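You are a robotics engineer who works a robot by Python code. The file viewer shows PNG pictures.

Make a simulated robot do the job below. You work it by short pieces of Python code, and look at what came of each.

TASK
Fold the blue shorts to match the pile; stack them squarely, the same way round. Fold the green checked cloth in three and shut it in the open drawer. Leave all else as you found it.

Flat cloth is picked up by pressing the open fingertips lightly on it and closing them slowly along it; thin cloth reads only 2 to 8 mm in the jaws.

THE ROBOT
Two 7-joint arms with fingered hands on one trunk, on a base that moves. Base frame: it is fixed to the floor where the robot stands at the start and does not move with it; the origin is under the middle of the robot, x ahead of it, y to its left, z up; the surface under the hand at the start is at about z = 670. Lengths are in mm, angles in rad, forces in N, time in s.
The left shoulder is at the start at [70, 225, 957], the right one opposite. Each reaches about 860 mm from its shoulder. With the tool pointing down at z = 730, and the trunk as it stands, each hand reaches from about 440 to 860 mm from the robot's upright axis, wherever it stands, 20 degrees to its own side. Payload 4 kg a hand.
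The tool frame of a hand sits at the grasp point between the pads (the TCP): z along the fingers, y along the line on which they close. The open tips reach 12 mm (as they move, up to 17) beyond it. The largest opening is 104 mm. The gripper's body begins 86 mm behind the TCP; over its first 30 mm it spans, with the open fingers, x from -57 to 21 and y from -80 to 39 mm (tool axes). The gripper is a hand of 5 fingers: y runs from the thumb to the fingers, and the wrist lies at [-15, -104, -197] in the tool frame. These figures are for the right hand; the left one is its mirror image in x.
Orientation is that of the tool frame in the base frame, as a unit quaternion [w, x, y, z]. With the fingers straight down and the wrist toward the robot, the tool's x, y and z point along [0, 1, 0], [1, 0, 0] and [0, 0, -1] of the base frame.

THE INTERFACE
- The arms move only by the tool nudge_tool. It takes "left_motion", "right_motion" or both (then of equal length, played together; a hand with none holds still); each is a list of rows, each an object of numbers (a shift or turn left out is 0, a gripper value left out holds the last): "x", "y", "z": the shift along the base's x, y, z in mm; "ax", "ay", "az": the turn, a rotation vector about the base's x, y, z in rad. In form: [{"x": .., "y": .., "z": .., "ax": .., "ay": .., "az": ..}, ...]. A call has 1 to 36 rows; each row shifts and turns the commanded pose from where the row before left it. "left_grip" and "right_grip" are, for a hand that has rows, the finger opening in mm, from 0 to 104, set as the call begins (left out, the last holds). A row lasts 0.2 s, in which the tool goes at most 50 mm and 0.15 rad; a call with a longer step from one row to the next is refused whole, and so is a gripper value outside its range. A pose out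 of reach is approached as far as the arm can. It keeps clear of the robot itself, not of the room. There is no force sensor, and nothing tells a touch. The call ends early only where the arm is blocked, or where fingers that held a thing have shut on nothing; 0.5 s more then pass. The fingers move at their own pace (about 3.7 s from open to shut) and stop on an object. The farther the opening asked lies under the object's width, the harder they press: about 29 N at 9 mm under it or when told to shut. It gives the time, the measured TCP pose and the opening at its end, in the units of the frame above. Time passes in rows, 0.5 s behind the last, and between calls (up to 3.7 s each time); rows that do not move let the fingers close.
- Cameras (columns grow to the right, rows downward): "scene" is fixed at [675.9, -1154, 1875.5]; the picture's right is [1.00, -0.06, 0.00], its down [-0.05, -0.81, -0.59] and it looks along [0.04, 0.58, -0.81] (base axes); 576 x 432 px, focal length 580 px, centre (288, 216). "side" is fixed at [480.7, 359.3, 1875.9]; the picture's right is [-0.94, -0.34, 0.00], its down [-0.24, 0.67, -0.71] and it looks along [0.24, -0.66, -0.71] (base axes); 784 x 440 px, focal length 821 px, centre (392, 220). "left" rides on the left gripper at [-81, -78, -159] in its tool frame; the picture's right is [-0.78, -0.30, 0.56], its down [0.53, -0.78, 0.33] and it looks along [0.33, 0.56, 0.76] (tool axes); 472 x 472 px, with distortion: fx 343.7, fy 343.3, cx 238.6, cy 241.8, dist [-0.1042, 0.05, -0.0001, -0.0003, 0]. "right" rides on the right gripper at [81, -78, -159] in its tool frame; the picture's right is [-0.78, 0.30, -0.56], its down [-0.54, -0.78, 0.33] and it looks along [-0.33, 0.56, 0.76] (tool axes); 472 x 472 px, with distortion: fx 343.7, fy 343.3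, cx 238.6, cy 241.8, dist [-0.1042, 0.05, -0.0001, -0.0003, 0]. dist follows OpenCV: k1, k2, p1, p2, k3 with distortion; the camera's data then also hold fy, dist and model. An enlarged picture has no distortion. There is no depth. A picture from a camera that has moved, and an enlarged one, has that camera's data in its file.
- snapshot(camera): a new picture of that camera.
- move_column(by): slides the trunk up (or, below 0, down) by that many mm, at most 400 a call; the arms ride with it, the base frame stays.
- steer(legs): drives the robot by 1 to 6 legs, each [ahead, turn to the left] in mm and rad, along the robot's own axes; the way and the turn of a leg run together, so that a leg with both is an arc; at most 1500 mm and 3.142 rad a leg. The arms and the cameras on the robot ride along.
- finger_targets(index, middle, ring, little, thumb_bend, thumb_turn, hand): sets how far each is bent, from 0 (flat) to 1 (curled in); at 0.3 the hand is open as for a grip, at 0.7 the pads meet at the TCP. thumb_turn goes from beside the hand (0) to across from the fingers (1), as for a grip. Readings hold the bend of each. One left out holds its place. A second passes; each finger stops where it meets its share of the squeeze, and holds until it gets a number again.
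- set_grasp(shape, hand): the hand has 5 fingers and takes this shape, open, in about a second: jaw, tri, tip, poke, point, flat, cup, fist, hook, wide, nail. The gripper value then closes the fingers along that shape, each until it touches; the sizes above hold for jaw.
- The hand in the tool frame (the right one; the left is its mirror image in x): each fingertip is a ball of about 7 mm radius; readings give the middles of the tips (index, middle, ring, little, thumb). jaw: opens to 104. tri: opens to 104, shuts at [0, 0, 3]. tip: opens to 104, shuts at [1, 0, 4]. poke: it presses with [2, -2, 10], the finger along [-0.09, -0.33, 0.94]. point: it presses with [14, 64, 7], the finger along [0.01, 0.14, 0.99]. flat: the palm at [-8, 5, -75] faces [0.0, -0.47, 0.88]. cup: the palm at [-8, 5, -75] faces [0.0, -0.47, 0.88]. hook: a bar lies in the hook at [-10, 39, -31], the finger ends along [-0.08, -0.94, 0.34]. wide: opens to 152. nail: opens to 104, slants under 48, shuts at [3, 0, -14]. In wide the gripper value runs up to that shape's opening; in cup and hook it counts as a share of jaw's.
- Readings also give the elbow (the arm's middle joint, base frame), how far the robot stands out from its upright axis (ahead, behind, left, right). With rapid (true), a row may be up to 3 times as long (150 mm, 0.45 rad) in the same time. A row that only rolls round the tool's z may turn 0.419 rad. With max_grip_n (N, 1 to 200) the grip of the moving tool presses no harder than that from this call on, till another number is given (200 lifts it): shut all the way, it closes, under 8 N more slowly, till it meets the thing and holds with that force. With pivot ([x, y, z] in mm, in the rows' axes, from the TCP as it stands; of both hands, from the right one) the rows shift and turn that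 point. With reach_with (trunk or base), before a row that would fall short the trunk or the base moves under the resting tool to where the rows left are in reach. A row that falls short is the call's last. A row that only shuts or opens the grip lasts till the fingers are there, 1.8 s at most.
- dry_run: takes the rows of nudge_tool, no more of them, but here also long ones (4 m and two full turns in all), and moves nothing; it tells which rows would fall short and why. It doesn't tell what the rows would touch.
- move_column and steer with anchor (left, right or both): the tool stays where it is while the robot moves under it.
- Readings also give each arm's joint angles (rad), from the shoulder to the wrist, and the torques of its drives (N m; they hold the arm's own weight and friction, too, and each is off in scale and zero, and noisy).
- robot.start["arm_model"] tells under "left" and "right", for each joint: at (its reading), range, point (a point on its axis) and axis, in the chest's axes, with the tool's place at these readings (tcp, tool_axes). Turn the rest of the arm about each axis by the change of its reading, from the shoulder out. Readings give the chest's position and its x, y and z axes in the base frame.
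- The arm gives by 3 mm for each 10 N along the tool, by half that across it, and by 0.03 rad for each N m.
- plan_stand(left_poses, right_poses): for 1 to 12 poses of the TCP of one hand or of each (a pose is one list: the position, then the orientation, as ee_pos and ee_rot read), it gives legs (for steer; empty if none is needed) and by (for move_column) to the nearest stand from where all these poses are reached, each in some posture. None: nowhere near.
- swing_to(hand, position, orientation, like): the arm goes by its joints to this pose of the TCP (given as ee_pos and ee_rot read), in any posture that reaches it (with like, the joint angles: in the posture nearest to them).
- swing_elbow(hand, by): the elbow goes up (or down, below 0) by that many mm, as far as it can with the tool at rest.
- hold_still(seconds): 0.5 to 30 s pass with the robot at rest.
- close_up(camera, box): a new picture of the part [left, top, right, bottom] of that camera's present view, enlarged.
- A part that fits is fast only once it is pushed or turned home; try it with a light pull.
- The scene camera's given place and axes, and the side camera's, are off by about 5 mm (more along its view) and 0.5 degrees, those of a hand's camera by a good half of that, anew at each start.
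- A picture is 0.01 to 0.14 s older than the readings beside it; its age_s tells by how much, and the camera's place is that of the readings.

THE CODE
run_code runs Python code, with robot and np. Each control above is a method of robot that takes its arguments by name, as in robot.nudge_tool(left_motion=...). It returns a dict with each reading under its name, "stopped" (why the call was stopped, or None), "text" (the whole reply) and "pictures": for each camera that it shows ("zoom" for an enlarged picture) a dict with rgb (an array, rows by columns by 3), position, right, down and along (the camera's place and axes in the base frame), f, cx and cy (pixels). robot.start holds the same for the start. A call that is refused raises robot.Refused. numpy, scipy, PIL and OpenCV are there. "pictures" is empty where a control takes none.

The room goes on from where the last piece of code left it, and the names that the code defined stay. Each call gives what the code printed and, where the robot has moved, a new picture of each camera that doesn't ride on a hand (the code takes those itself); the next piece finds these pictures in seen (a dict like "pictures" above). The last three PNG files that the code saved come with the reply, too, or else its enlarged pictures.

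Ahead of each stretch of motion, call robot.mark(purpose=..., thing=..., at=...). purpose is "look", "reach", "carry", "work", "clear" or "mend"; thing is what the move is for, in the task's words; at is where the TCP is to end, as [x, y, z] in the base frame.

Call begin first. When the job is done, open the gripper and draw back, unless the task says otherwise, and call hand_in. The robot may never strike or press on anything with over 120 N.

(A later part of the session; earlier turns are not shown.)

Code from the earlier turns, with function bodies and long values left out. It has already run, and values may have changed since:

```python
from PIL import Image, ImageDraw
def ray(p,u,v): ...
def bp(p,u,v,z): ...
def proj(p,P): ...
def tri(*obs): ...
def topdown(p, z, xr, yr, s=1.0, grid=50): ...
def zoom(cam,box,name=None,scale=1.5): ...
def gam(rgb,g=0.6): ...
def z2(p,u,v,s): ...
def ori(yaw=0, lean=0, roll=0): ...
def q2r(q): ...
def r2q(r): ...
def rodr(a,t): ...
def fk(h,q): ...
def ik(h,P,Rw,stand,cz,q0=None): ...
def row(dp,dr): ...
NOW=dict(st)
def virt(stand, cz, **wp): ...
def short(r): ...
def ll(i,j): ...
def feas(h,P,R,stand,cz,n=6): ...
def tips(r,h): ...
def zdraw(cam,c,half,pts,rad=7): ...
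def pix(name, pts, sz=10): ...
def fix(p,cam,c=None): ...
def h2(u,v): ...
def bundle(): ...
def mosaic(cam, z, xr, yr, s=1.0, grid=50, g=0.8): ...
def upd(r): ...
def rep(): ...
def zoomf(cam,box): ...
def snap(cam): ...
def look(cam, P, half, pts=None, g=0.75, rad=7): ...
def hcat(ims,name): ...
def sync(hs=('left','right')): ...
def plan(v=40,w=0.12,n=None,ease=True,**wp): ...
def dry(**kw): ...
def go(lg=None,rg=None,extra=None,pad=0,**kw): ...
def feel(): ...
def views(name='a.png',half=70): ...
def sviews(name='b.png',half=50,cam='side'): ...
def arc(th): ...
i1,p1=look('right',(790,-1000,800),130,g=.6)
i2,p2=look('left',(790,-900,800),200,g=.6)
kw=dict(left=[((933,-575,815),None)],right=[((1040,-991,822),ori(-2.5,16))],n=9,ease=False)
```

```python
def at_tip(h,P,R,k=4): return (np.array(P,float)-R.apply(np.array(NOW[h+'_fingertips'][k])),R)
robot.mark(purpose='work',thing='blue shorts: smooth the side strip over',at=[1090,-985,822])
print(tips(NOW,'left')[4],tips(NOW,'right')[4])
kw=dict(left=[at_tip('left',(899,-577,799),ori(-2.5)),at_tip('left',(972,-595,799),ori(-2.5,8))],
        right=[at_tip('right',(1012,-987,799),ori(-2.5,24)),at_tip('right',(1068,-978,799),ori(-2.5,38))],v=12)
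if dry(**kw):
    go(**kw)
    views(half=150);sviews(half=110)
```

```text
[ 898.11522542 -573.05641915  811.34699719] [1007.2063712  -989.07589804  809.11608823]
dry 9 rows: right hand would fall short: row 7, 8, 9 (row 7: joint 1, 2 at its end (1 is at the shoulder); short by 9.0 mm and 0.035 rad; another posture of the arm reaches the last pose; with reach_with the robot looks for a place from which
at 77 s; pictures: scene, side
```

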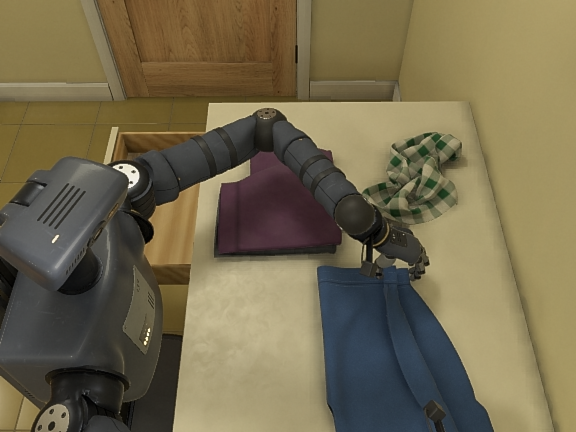

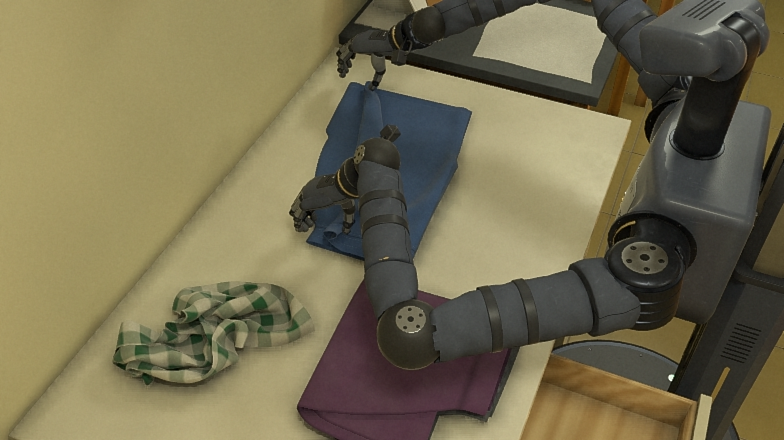

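```python
for yw,ln in [(-2.5,22),(-2.5,28),(15,20),(15,28),(30,20),(30,28),(45,20)]:
    print(yw,ln,end=' ')
    dry(right=[at_tip('right',(1012,-987,799),ori(-2.5+(yw+2.5)*.3,18)),at_tip('right',(1064,-980,799),ori(yw,ln))],v=12)
```

```text
-2.5 22 dry 7 rows: right hand would fall short: row 5, 6, 7 (row 5: joint 1, 2 at its end (1 is at the shoulder); short by 14.0 mm and 0.017 rad; another posture of the arm reaches the last pose; with reach_with the robot looks for a place from whic
-2.5 28 dry 7 rows: right hand would fall short: row 5, 6, 7 (row 5: joint 1, 2 at its end (1 is at the shoulder); short by 9.0 mm and 0.017 rad; another posture of the arm reaches the last pose; with reach_with the robot looks for a place from which
15 20 dry 7 rows: right hand would fall short: row 5, 6, 7 (row 5: joint 1, 2 at its end (1 is at the shoulder); short by 11.0 mm and 0.035 rad; another posture of the arm reaches the last pose; with reach_with the robot looks for a place from whic
15 28 dry 7 rows: right hand would fall short: row 6, 7 (row 6: joint 1, 2 at its end (1 is at the shoulder); short by 13.0 mm and 0.052 rad; another posture of the arm reaches the last pose; with reach_with the robot looks for a place from which t
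30 20 dry 8 rows: right hand would fall short: row 6, 7, 8 (row 6: joint 1, 2 at its end (1 is at the shoulder); short by 14.0 mm and 0.087 rad; another posture of the arm reaches the last pose; with reach_with the robot looks for a place from whic
30 28 dry 8 rows: right hand would fall short: row 5, 6, 7, 8 (row 5: joint 1 at its end (1 is at the shoulder); short by 7.0 mm and 0.07 rad; another posture of the arm reaches the last pose; with reach_with the robot looks for a place from which 
45 20 dry 9 rows: right hand would fall short: row 6, 7, 8, 9 (row 6: joint 1, 2, 5 at its end (1 is at the shoulder); short by 9.0 mm and 0.105 rad; another posture of the arm reaches the last pose; with reach_with the robot looks for a place from
at 77 s; pictures: scene, side
```

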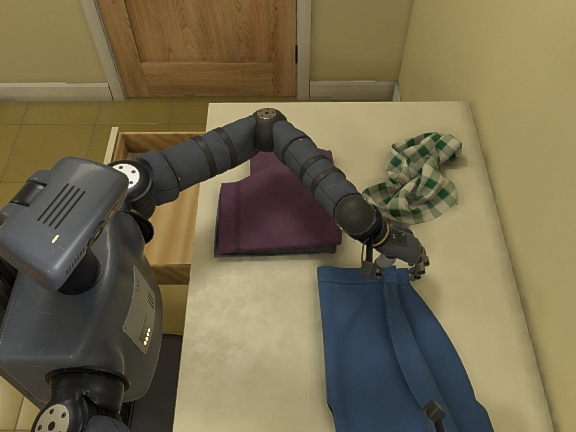

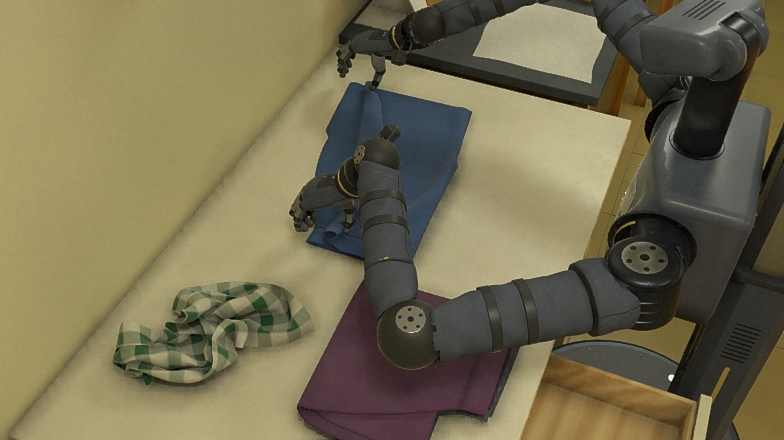

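```python
kw=dict(left=[at_tip('left',(899,-577,799),ori(-2.5)),at_tip('left',(945,-590,799),ori(-4,4)),at_tip('left',(978,-640,800),ori(-8,10))],
        right=[((1036,-992,850),ori(-2.5,14)),((985,-1000,900),ori(-2.5,8)),((900,-1015,940),ori(-2.5,0))],v=18)
if dry(**kw):
    go(**kw)
    views(half=150);sviews(half=110)
    im,_=mosaic('scene',790,(650,1150),(-900,-480),1.6);im2,_=mosaic('side',790,(650,1150),(-1080,-480),1.6);hcat([im,im2],'c.png')
```

```text
dry 13 rows: every row is in reach
left at [1010.5, -644.1, 809.2] err [-0.6  0.1 -0.3] rot 0.4 w 52.3
right at [899.4, -1014.5, 939.0] err [-0.6  0.5 -1. ] rot 0.3 w 52.3
at 80 s; pictures: scene, side, a.png, b.png, c.png
```

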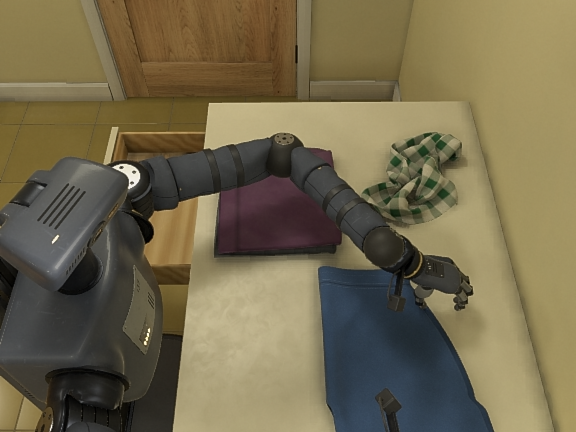

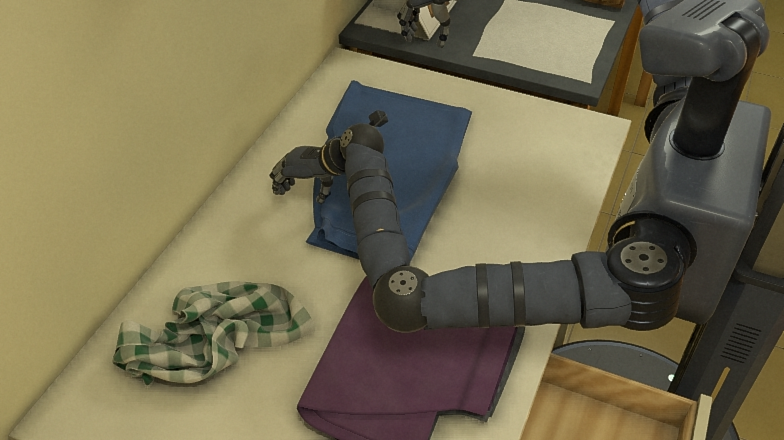

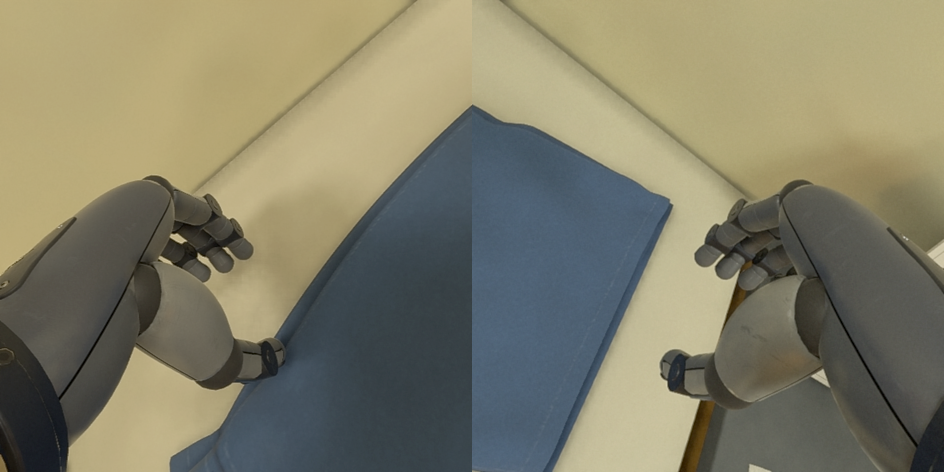

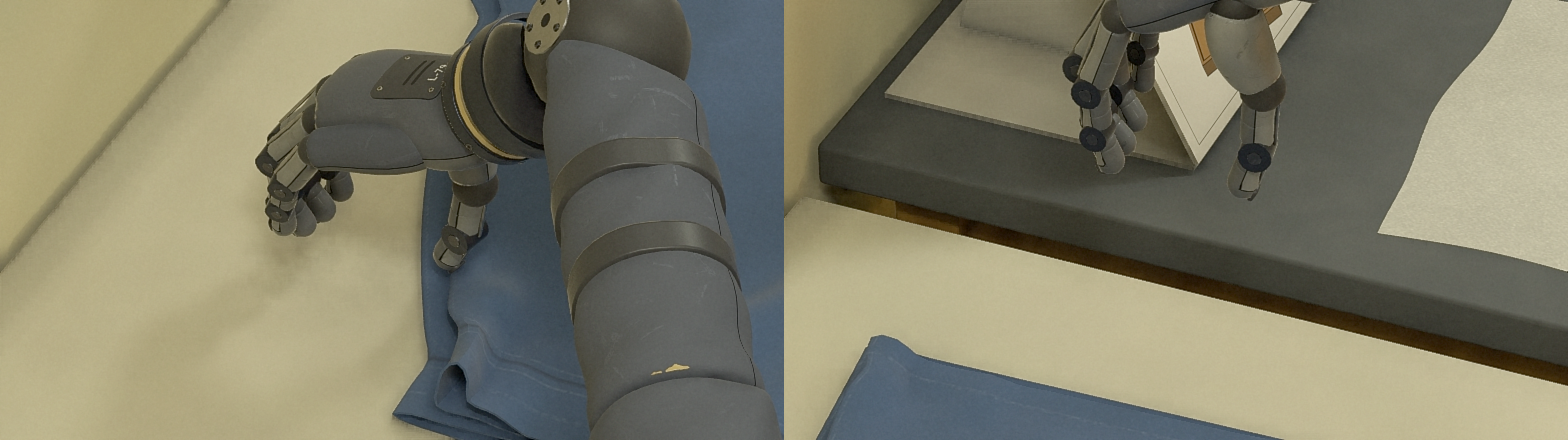

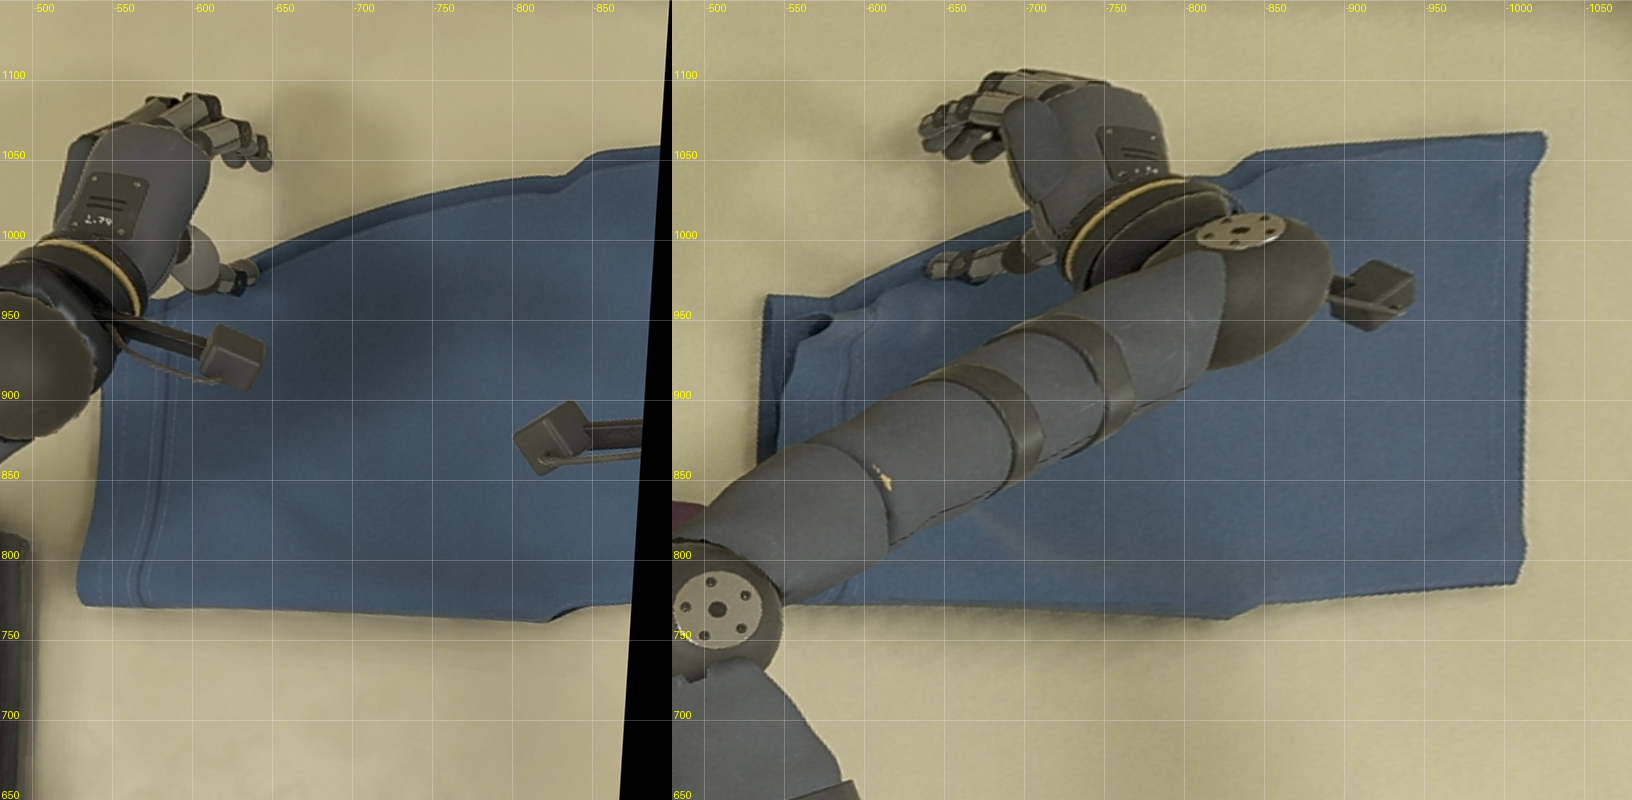

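```python
qg=np.array([1.2,.7,-1.2,1.7,.8,-1.3,1.0])
bx,by,_=NOW['robot x, y, heading']
for hd in (-25,-32,-39,-46):
    for cz in (1060,1130):
        o=[]
        for z in (800,1090):
            for h,P,yw in (('left',(1000,-815,z),-102),('right',(795,-807,z),-82)):
                q,e,pts=ik(h,P,ori(yw),(bx,by,np.radians(hd)),cz,qg)
                o.append(f"{h[0]}{z} e={e:.0f} d={np.linalg.norm(pts[5]-pts[1]):.0f} {q.round(1)}")
        print(hd,cz,'\n   '+'\n   '.join(o))
```

```text
-25 1060 
   l800 e=0 d=602 [ 1.3  0.4 -1.1  0.8  1.7 -1.3 -1.1]
   r800 e=0 d=529 [ 1.7 -0.3 -1.9  1.3  1.4 -1.8  2.5]
   l1090 e=0 d=640 [ 1.9  0.2 -1.1  0.2  1.7 -1.8 -1.1]
   r1090 e=0 d=572 [ 2.4 -0.3 -1.9  1.1  1.9 -1.9  2.1]
-25 1130 
   l800 e=0 d=613 [ 1.2  0.4 -1.   0.7  1.6 -1.3 -1.2]
   r800 e=0 d=541 [ 1.5 -0.2 -1.9  1.3  1.2 -1.8  2.5]
   l1090 e=0 d=619 [ 1.7  0.4 -1.2  0.7  1.9 -1.6 -1. ]
   r1090 e=0 d=548 [ 2.3 -0.3 -1.9  1.2  1.9 -1.8  2.3]
-32 1060 
   l800 e=0 d=576 [ 1.2  0.7 -1.1  1.   1.8 -1.3 -1. ]
   r800 e=2 d=550 [ 1.5 -0.4 -1.7  1.2  1.1 -2.   2.4]
   l1090 e=0 d=616 [ 1.9  0.5 -1.3  0.7  2.  -1.7 -0.9]
   r1090 e=10 d=581 [ 2.3 -0.4 -1.7  1.   1.8 -2.   2.1]
-32 1130 
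   l800 e=0 d=588 [ 1.1  0.6 -1.1  0.9  1.7 -1.2 -1.1]
   r800 e=3 d=561 [ 1.2 -0.4 -1.6  1.1  0.8 -2.   2.3]
   l1090 e=0 d=594 [ 1.7  0.6 -1.3  0.9  1.9 -1.6 -0.9]
   r1090 e=4 d=565 [ 2.1 -0.4 -1.7  1.1  1.6 -2.   2.2]
-39 1060 
   l800 e=0 d=553 [ 1.1  0.9 -1.   1.2  1.7 -1.3 -1. ]
   r800 e=31 d=534 [ 1.4 -0.4 -1.6  1.3  0.9 -1.9  2.3]
   l1090 e=0 d=594 [ 1.9  0.8 -1.3  0.9  2.  -1.7 -0.8]
   r1090 e=36 d=568 [ 2.2 -0.4 -1.6  1.1  1.7 -1.9  2.1]
-39 1130 
   l800 e=0 d=565 [ 1.   0.8 -1.   1.1  1.7 -1.2 -1.1]
   r800 e=32 d=544 [ 1.2 -0.4 -1.6  1.2  0.7 -1.9  2.2]
   l1090 e=0 d=571 [ 1.7  0.9 -1.3  1.1  1.9 -1.5 -0.8]
   r1090 e=32 d=551 [ 2.1 -0.4 -1.6  1.2  1.6 -1.9  2.2]
-46 1060 
   l800 e=0 d=532 [ 1.   1.1 -0.9  1.3  1.8 -1.2 -0.9]
   r800 e=61 d=518 [ 1.4 -0.4 -1.6  1.4  0.9 -1.8  2.3]
   l1090 e=0 d=575 [ 1.9  1.  -1.4  1.   2.  -1.7 -0.8]
   r1090 e=61 d=555 [ 2.3 -0.4 -1.6  1.2  1.7 -1.7  2.1]
-46 1130 
   l800 e=0 d=545 [ 0.9  1.  -0.9  1.2  1.8 -1.1 -1. ]
   r800 e=60 d=529 [ 1.1 -0.4 -1.6  1.3  0.6 -1.8  2.2]
   l1090 e=0 d=551 [ 1.7  1.1 -1.3  1.2  2.  -1.5 -0.8]
   r1090 e=59 d=537 [ 2.1 -0.4 -1.6  1.3  1.6 -1.7  2.2]
at 80 s; pictures: none, as the robot has not moved
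```

```python
robot.mark(purpose='reach',thing='blue shorts, cross-fold line',at=[1000,-815,800])
upd(robot.move_column(by=140));upd(robot.steer(legs=[[0,-0.34]]));rep();sync()
im,_=mosaic('scene',790,(650,1150),(-900,-480),1.6);im2,_=mosaic('side',790,(650,1150),(-1080,-480),1.6);hcat([im,im2],'c.png')
kw=dict(left=[((1000,-815,880),ori(-102))],v=40,w=.14)
dry(**kw)
qr,e,pts=ik('right',(795,-807,900),ori(-82),NOW['robot x, y, heading'],NOW['chest position'][2],qg);print(qr.round(2),e,pts.round())
```

```text
t 84.4 base [316.6, -683.4, -0.398] chest [318.5, -679.3, 1127.9]
left [984.6, -874.0, 948.4] [0.075, 0.85, 0.519, 0.043] w 52.3 q [1.452, 0.459, -1.403, 1.48, 0.778, -1.196, 1.026] elbow [798.0, -497.0, 1095.0]
right [756.5, -1187.0, 1078.7] [0.0, 0.829, 0.559, 0.001] w 52.3 q [-0.73, 2.253, 0.848, 1.669, 1.663, -0.988, 0.698] elbow [345.0, -1203.0, 1283.0]
dry 11 rows: every row is in reach
[ 1.82 -0.22 -1.95  1.38  1.55 -1.75  2.56] 0.007929159547906982 [[ 321. -853. 1128.]
 [ 294. -918. 1128.]
 [ 388. -935. 1152.]
 [ 614. -956. 1201.]
 [ 675. -880. 1172.]
 [ 766. -706. 1097.]
 [ 770. -738. 1053.]]
at 84 s; pictures: scene, side, c.png
```

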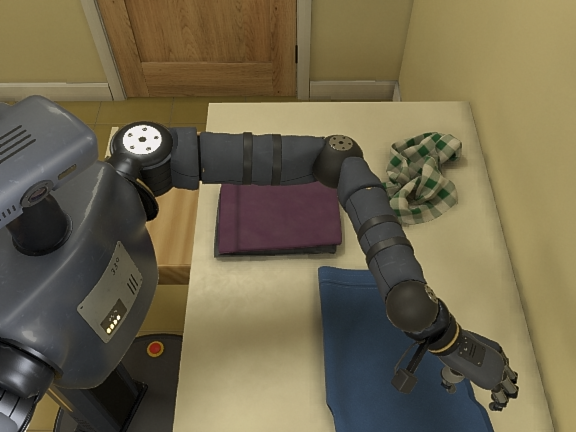

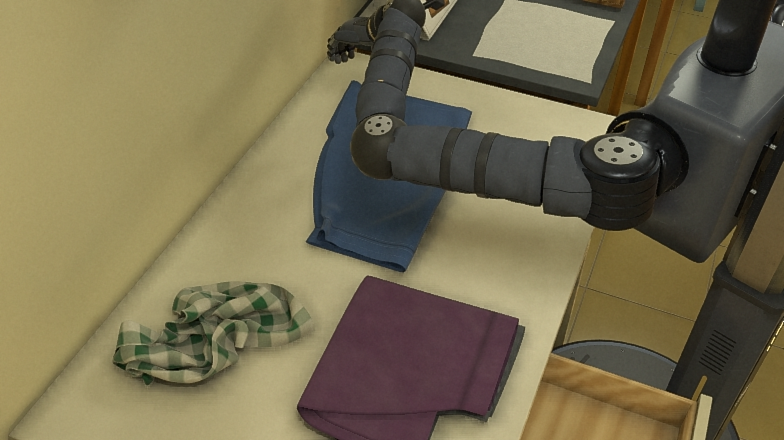

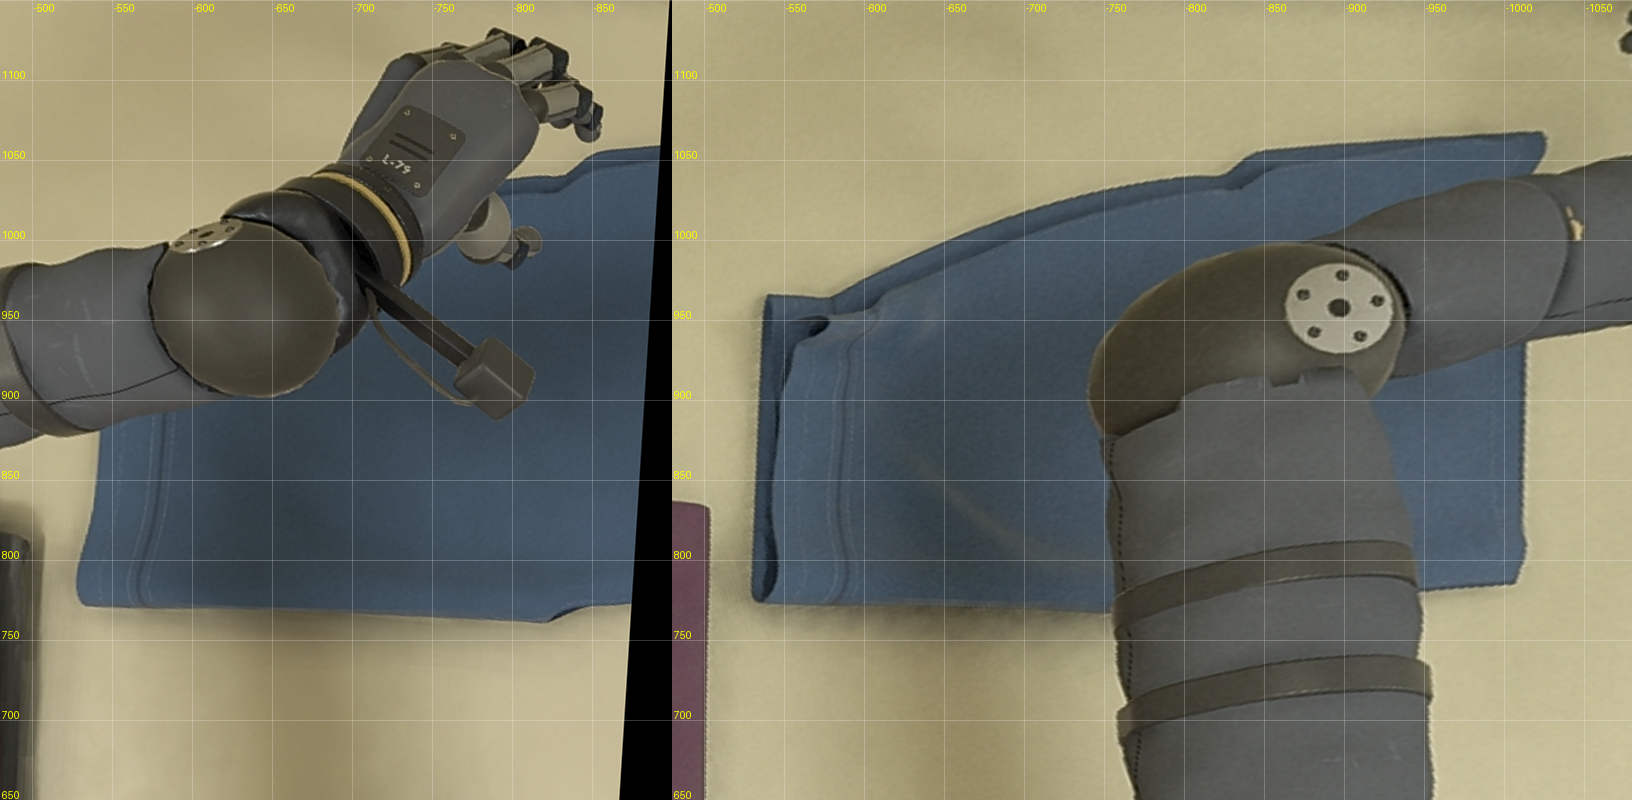

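```python
go(lg=70,**kw)
try:
    r=upd(robot.swing_to(hand='right',position=[795,-808,900],orientation=r2q(ori(-82)),like=[float(v) for v in qr]))
except robot.Refused as e: print('refused',e)
rep();sync()
```

```text
left at [999.1, -815.6, 880.3] err [-0.9 -0.6  0.3] rot 0.2 w 70.3
t 92.6 base [316.6, -683.4, -0.398] chest [318.0, -680.4, 1127.6]
left [999.3, -815.8, 880.1] [-0.001, 0.995, -0.104, 0.001] w 70.3 q [1.363, 0.38, -1.218, 0.77, 1.805, -1.299, -1.103] elbow [794.0, -521.0, 1070.0]
right [795.7, -808.3, 899.8] [0.001, 0.997, 0.072, 0.0] w 52.3 q [1.667, -0.154, -1.772, 1.401, 1.346, -1.918, 2.536] elbow [620.0, -975.0, 1155.0]
at 93 s; pictures: scene, side
```

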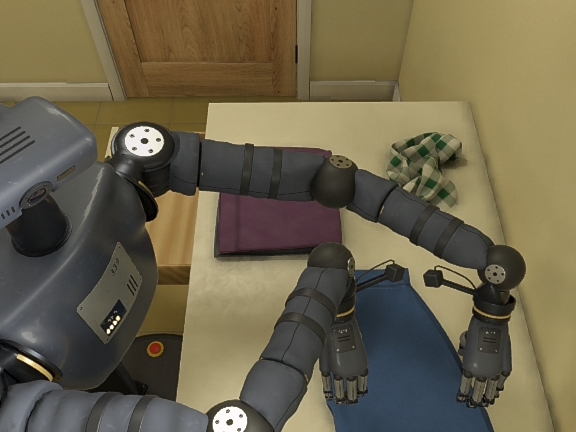

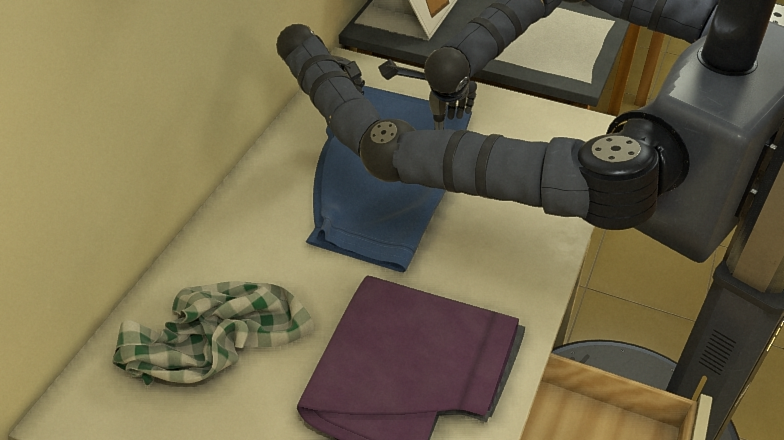

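```python
ok=dry(left=[((1000,-815,793),ori(-102)),((1000,-815,1090),None)],right=[((795,-808,793),ori(-82)),((795,-808,1090),None)])
robot.mark(purpose='reach',thing='blue shorts, cross-fold line',at=[795,-808,795])
kw=dict(left=[((1000,-815,815),ori(-102)),((1000,-815,793),None)],right=[((795,-808,815),ori(-82)),((795,-808,793),None)],v=18)
if dry(**kw):
    go(rg=70,**kw);feel();views(half=90);sviews(half=70,cam='scene')
```

```text
dry 18 rows: every row is in reach
dry 8 rows: every row is in reach
left at [1000.0, -815.0, 795.8] err [0.  0.  2.8] rot 0.4 w 70.3
right at [794.2, -807.6, 794.9] err [-0.8  0.4  1.9] rot 0.2 w 71.8
left tipz [792.2 790.9 796.2 808.7 793. ] bend [0.43, 0.43, 0.43, 0.43, 0.43, 0.99] tq [12.96, 0.32, 4.22, 2.09, 0.27, 0.2, 0.03]
right tipz [790.8 791.4 795.6 807.7 792.1] bend [0.43, 0.43, 0.43, 0.45, 0.42, 0.99] tq [15.13, -1.43, 4.38, 0.22, -0.15, -0.38, 0.07]
at 95 s; pictures: scene, side, a.png, b.png
```

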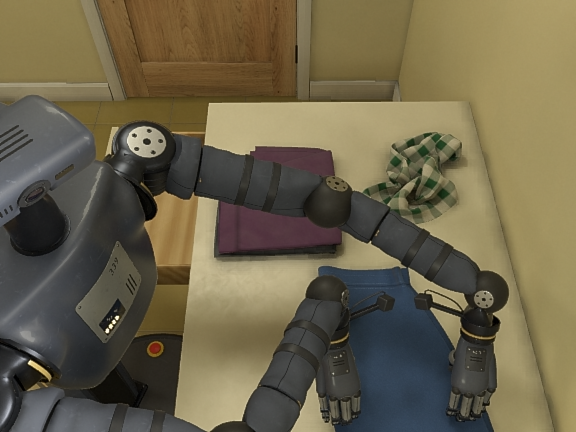

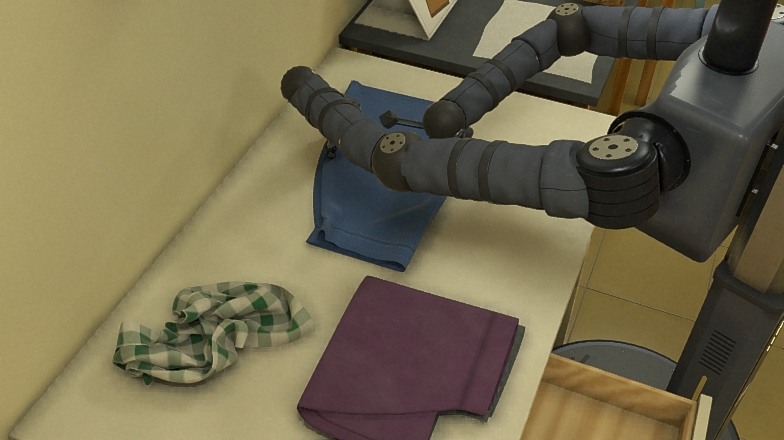

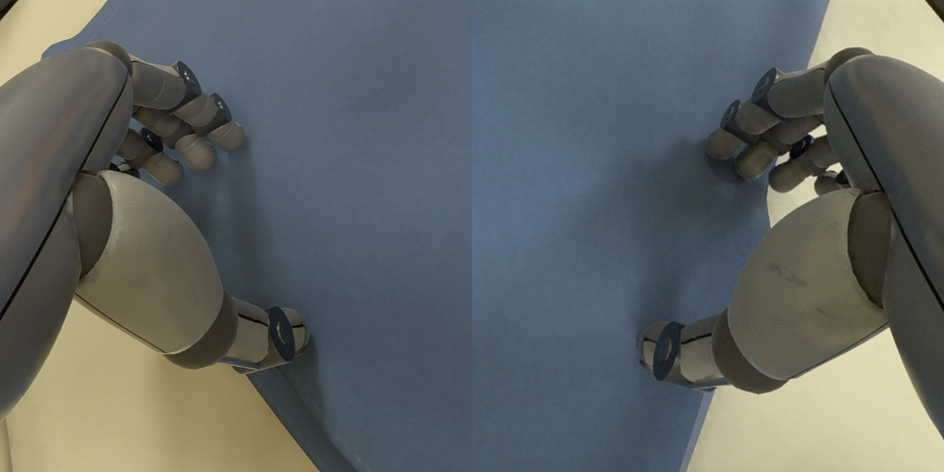

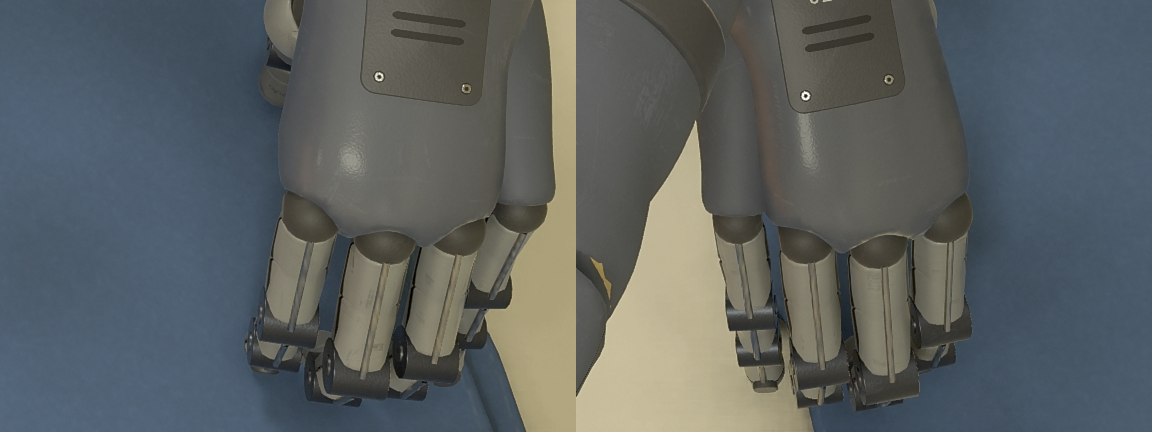

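```python
go(lg=0,rg=0,left=[((1000,-815,792),ori(-102,1.2))],right=[((795,-808,791.5),ori(-82,1.0))],n=1,ease=False,pad=12)
feel();views(half=90)
i1,_=look('scene',(890,-790,800),150,g=.65);i1.resize((1152,864),Image.LANCZOS).save('b.png')
```

```text
left at [998.9, -816.3, 796.8] err [-1.1 -1.3  4.8] rot 0.2 w 7.3
right at [794.9, -807.4, 795.7] err [-0.1  0.6  4.2] rot 0.5 w 4.3
left tipz [792.6 792.3 796.4 810.2 792.8] bend [0.7, 0.71, 0.71, 0.44, 0.59, 1.0] tq [12.34, 0.94, 3.5, 1.18, -0.15, 0.63, -0.06]
right tipz [791.5 791.3 794.5 807.4 792.2] bend [0.7, 0.71, 0.71, 0.72, 0.59, 1.0] tq [12.72, -1.43, 3.29, 0.28, 0.56, -0.34, -0.15]
at 99 s; pictures: scene, side, a.png, b.png
```

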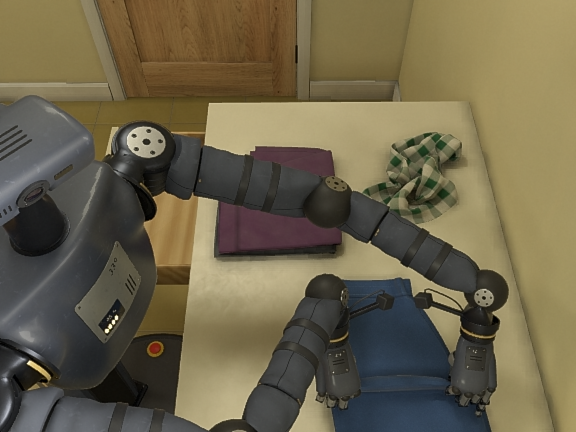

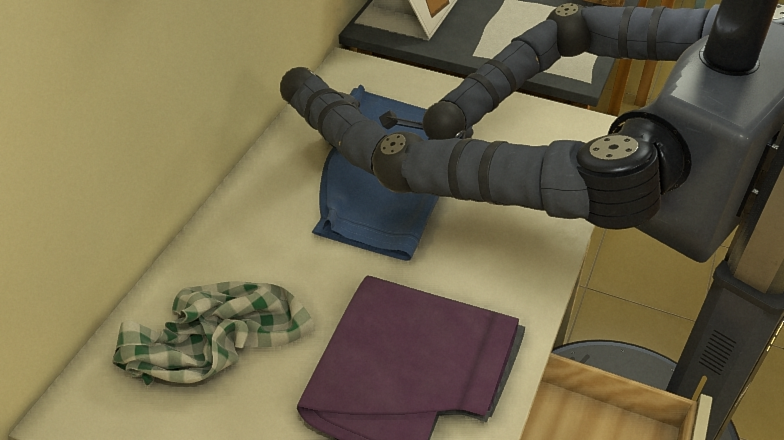

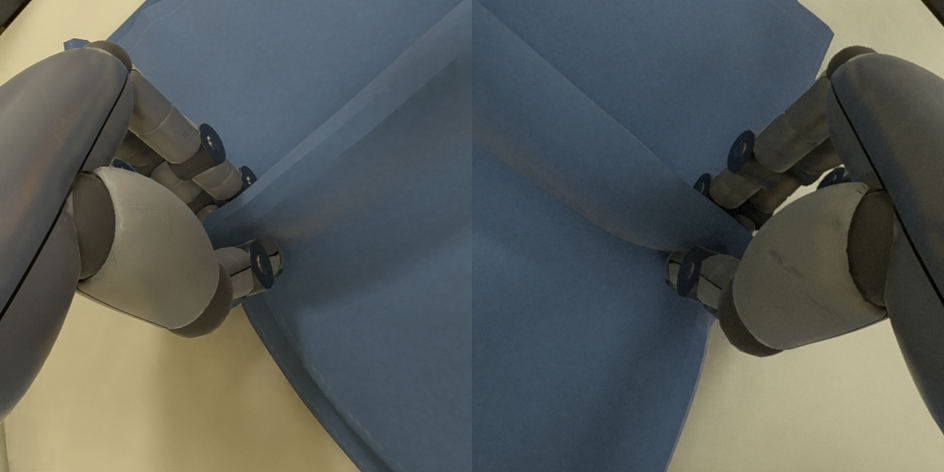

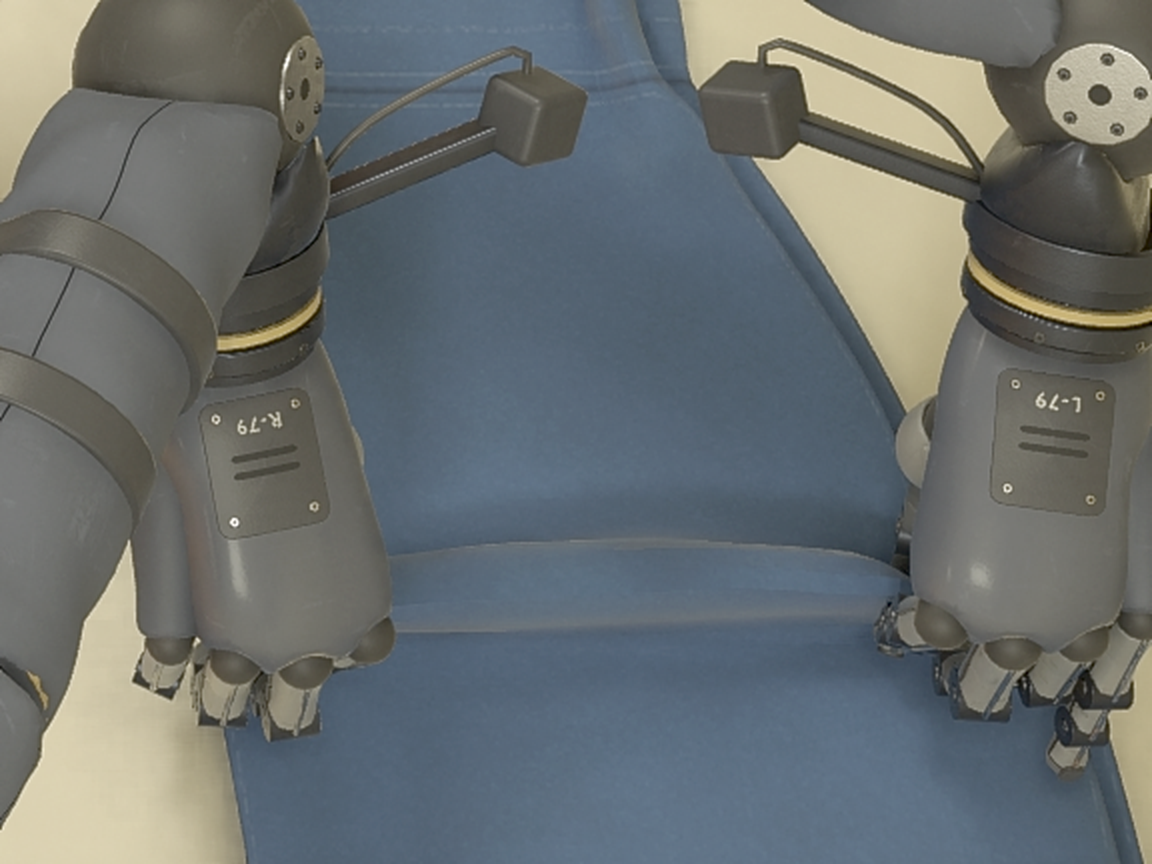

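```python
robot.mark(purpose='work',thing='blue shorts: lift at the fold line so they fold in half',at=[795,-808,1100])
go(left=[((1000,-815,900),None)],right=[((795,-808,900),None)],v=16)
feel();views(half=160)
i1,_=look('scene',(890,-760,830),180,g=.65);i2,_=look('side',(890,-760,830),180,g=.65);hcat([i1,i2],'b.png')
```

```text
left at [999.2, -815.1, 900.6] err [-0.8 -0.1  0.6] rot 0.2 w 0.0
right at [794.4, -807.4, 900.1] err [-0.6  0.6  0.1] rot 0.3 w 0.0
left tipz [897.5 896.  899.7 913.  897.2] bend [0.7, 0.71, 0.72, 0.45, 0.63, 1.0] tq [16.09, 1.03, 6.9, 1.6, 0.25, 1.02, -0.05]
right tipz [895.7 895.9 899.1 912.1 897.3] bend [0.7, 0.71, 0.71, 0.72, 0.64, 1.0] tq [16.59, 0.62, 5.64, -0.56, 0.01, -0.99, 0.01]
at 101 s; pictures: scene, side, a.png, b.png
```

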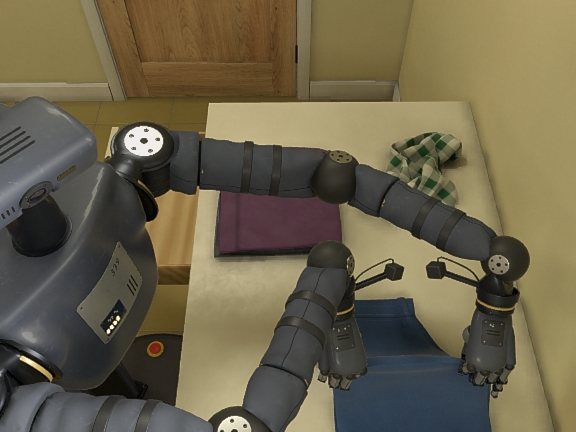

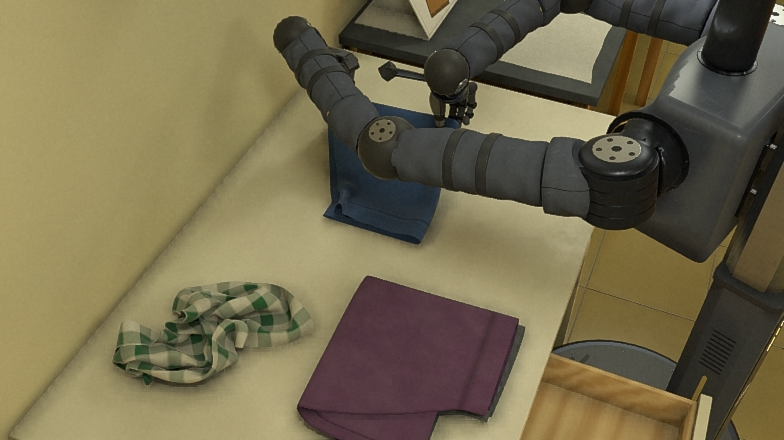

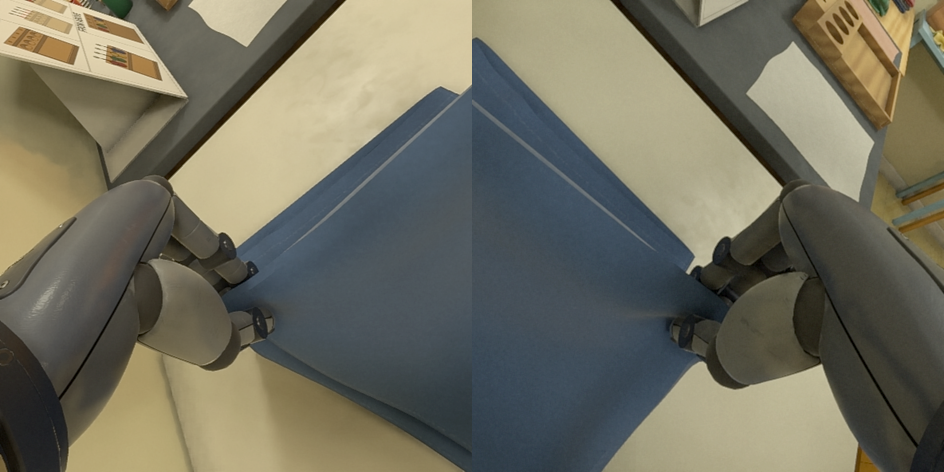

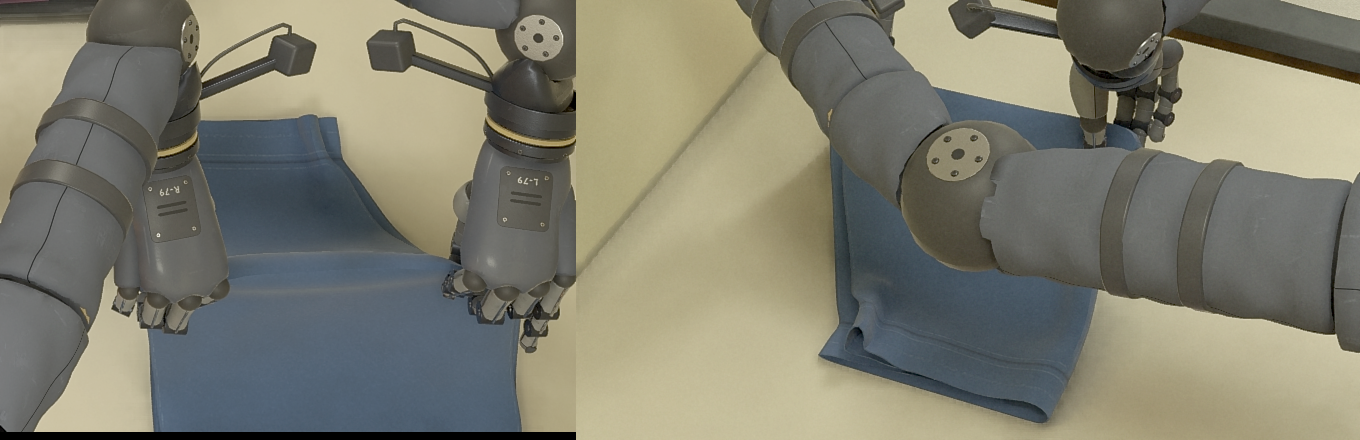

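```python
def pair(mid,a,sep=205.1,toe=10,lean=0):
    n=np.array([-np.sin(np.radians(a)),np.cos(np.radians(a)),0]);m=np.array(mid,float)
    return (m+n*sep/2,ori(a-toe,lean)),(m-n*sep/2,ori(a+toe,lean))
def pairs(l):
    return dict(left=[p[0] for p in l],right=[p[1] for p in l])
seq=[pair((897.5,-811.5,1000),-92),pair((893,-809,1075),-91)]+[pair((893-90*f,-809+42*f,1080+15*min(1,2*f)),-91+51*f) for f in (.25,.5,.75,1)]
kw=dict(v=26,w=.1,**pairs(seq))
if dry(**kw):
    robot.mark(purpose='carry',thing='blue shorts, onto the pile',at=[800,-455,825])
    go(**kw);rep()
    i1,_=look('scene',(800,-760,980),200,g=.65);i2,_=look('side',(800,-760,950),200,g=.65);hcat([i1,i2],'b.png');views(half=200)
```

```text
dry 18 rows: every row is in reach
left at [869.5, -689.2, 1094.5] err [ 0.6 -0.8 -0.5] rot 0.3 w 0.0
right at [736.7, -845.1, 1094.8] err [-0.4  0.5 -0.2] rot 0.3 w 0.0
t 105.4 base [316.6, -683.4, -0.398] chest [318.2, -680.7, 1127.6]
left [869.5, -689.2, 1094.5] [0.001, 0.94, 0.341, 0.002] w 0.0 q [1.749, 1.014, -1.253, 1.948, 1.532, -1.395, 0.489] elbow [745.0, -322.0, 1167.9]
right [736.7, -845.1, 1094.8] [-0.001, 0.867, 0.498, 0.0] w 0.0 q [2.18, 0.293, -1.641, 1.937, 1.52, -1.588, 1.751] elbow [510.0, -1087.0, 1311.0]
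at 109 s; pictures: scene, side, b.png, a.png
```

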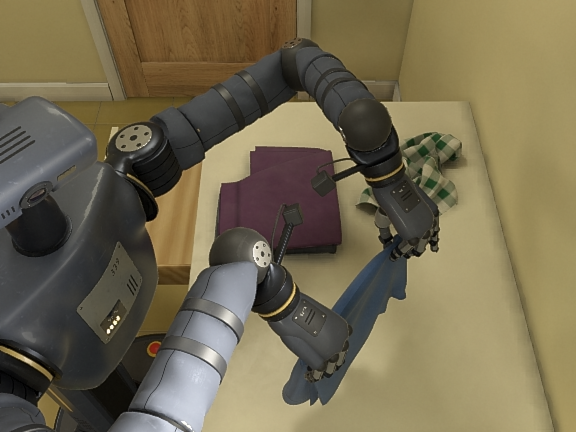

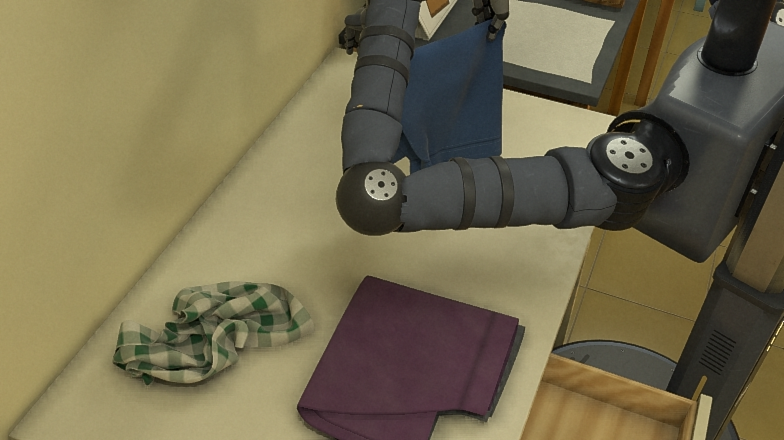

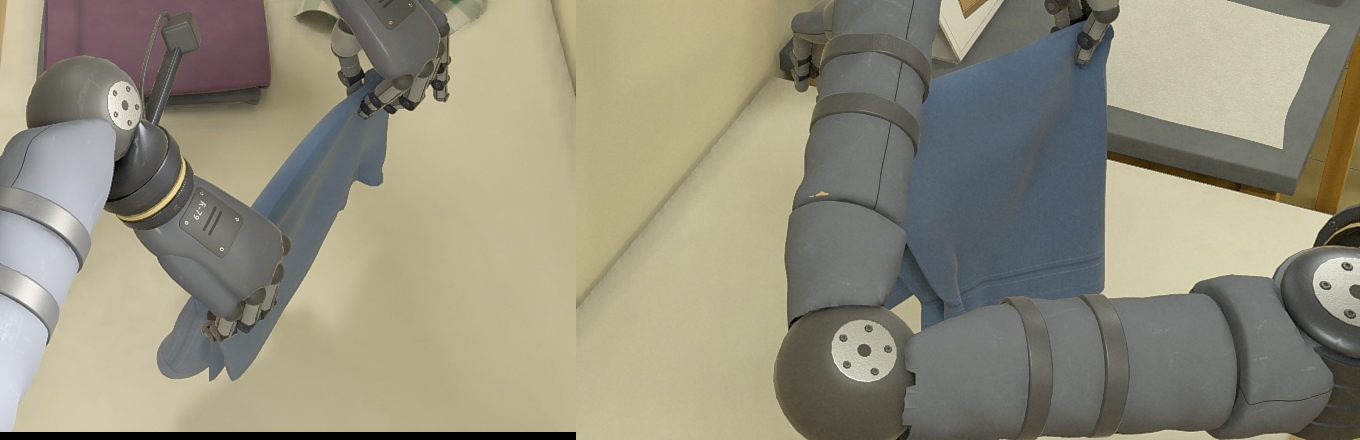

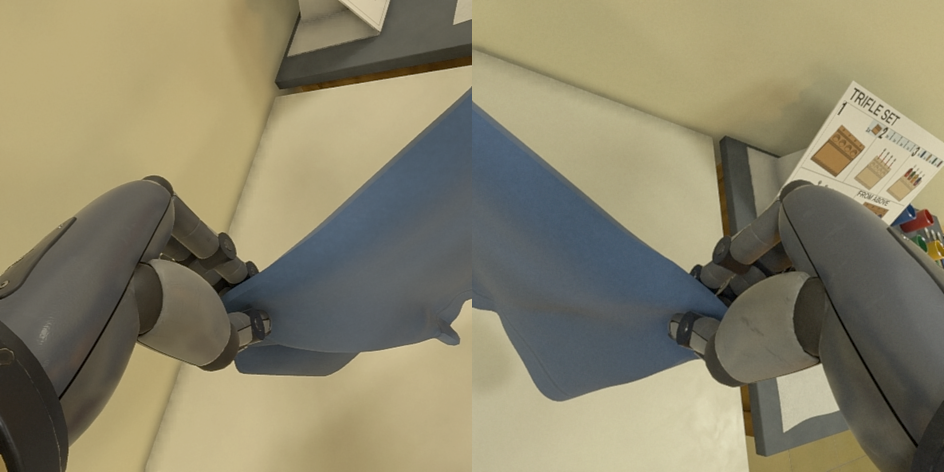

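```python
_,pa=look('scene',(800,-760,980),200);_,pb=look('side',(800,-760,950),200)
w=tri((pa,168,377),(pb,527,292));print('waist corner',w)
if w[0][2]>820:
    upd(robot.steer(legs=[[-215,0],[0,0.695]]));rep();sync()
    m=(np.array(NOW['left_ee_pos'])+NOW['right_ee_pos'])/2
    i1,pa=look('scene',m-[0,0,130],200,g=.65);i2,pb=look('side',m-[0,0,130],200,g=.65);hcat([i1,i2],'b.png');views(half=200)
```

```text
waist corner (array([ 684.1, -831.3,  840.4]), [1.9, 1.9])
t 113.2 base [118.6, -596.7, 0.321] chest [117.4, -596.6, 1127.6]
left [538.7, -241.6, 1094.9] [0.001, 0.762, 0.647, 0.0] w 0.0 q [1.745, 1.014, -1.25, 1.944, 1.538, -1.395, 0.483] elbow [204.0, -46.0, 1167.0]
right [541.7, -446.2, 1095.4] [0.0, 0.639, 0.769, -0.001] w 0.0 q [2.182, 0.293, -1.641, 1.934, 1.522, -1.59, 1.751] elbow [529.0, -777.1, 1311.0]
at 116 s; pictures: scene, side, b.png, a.png
```

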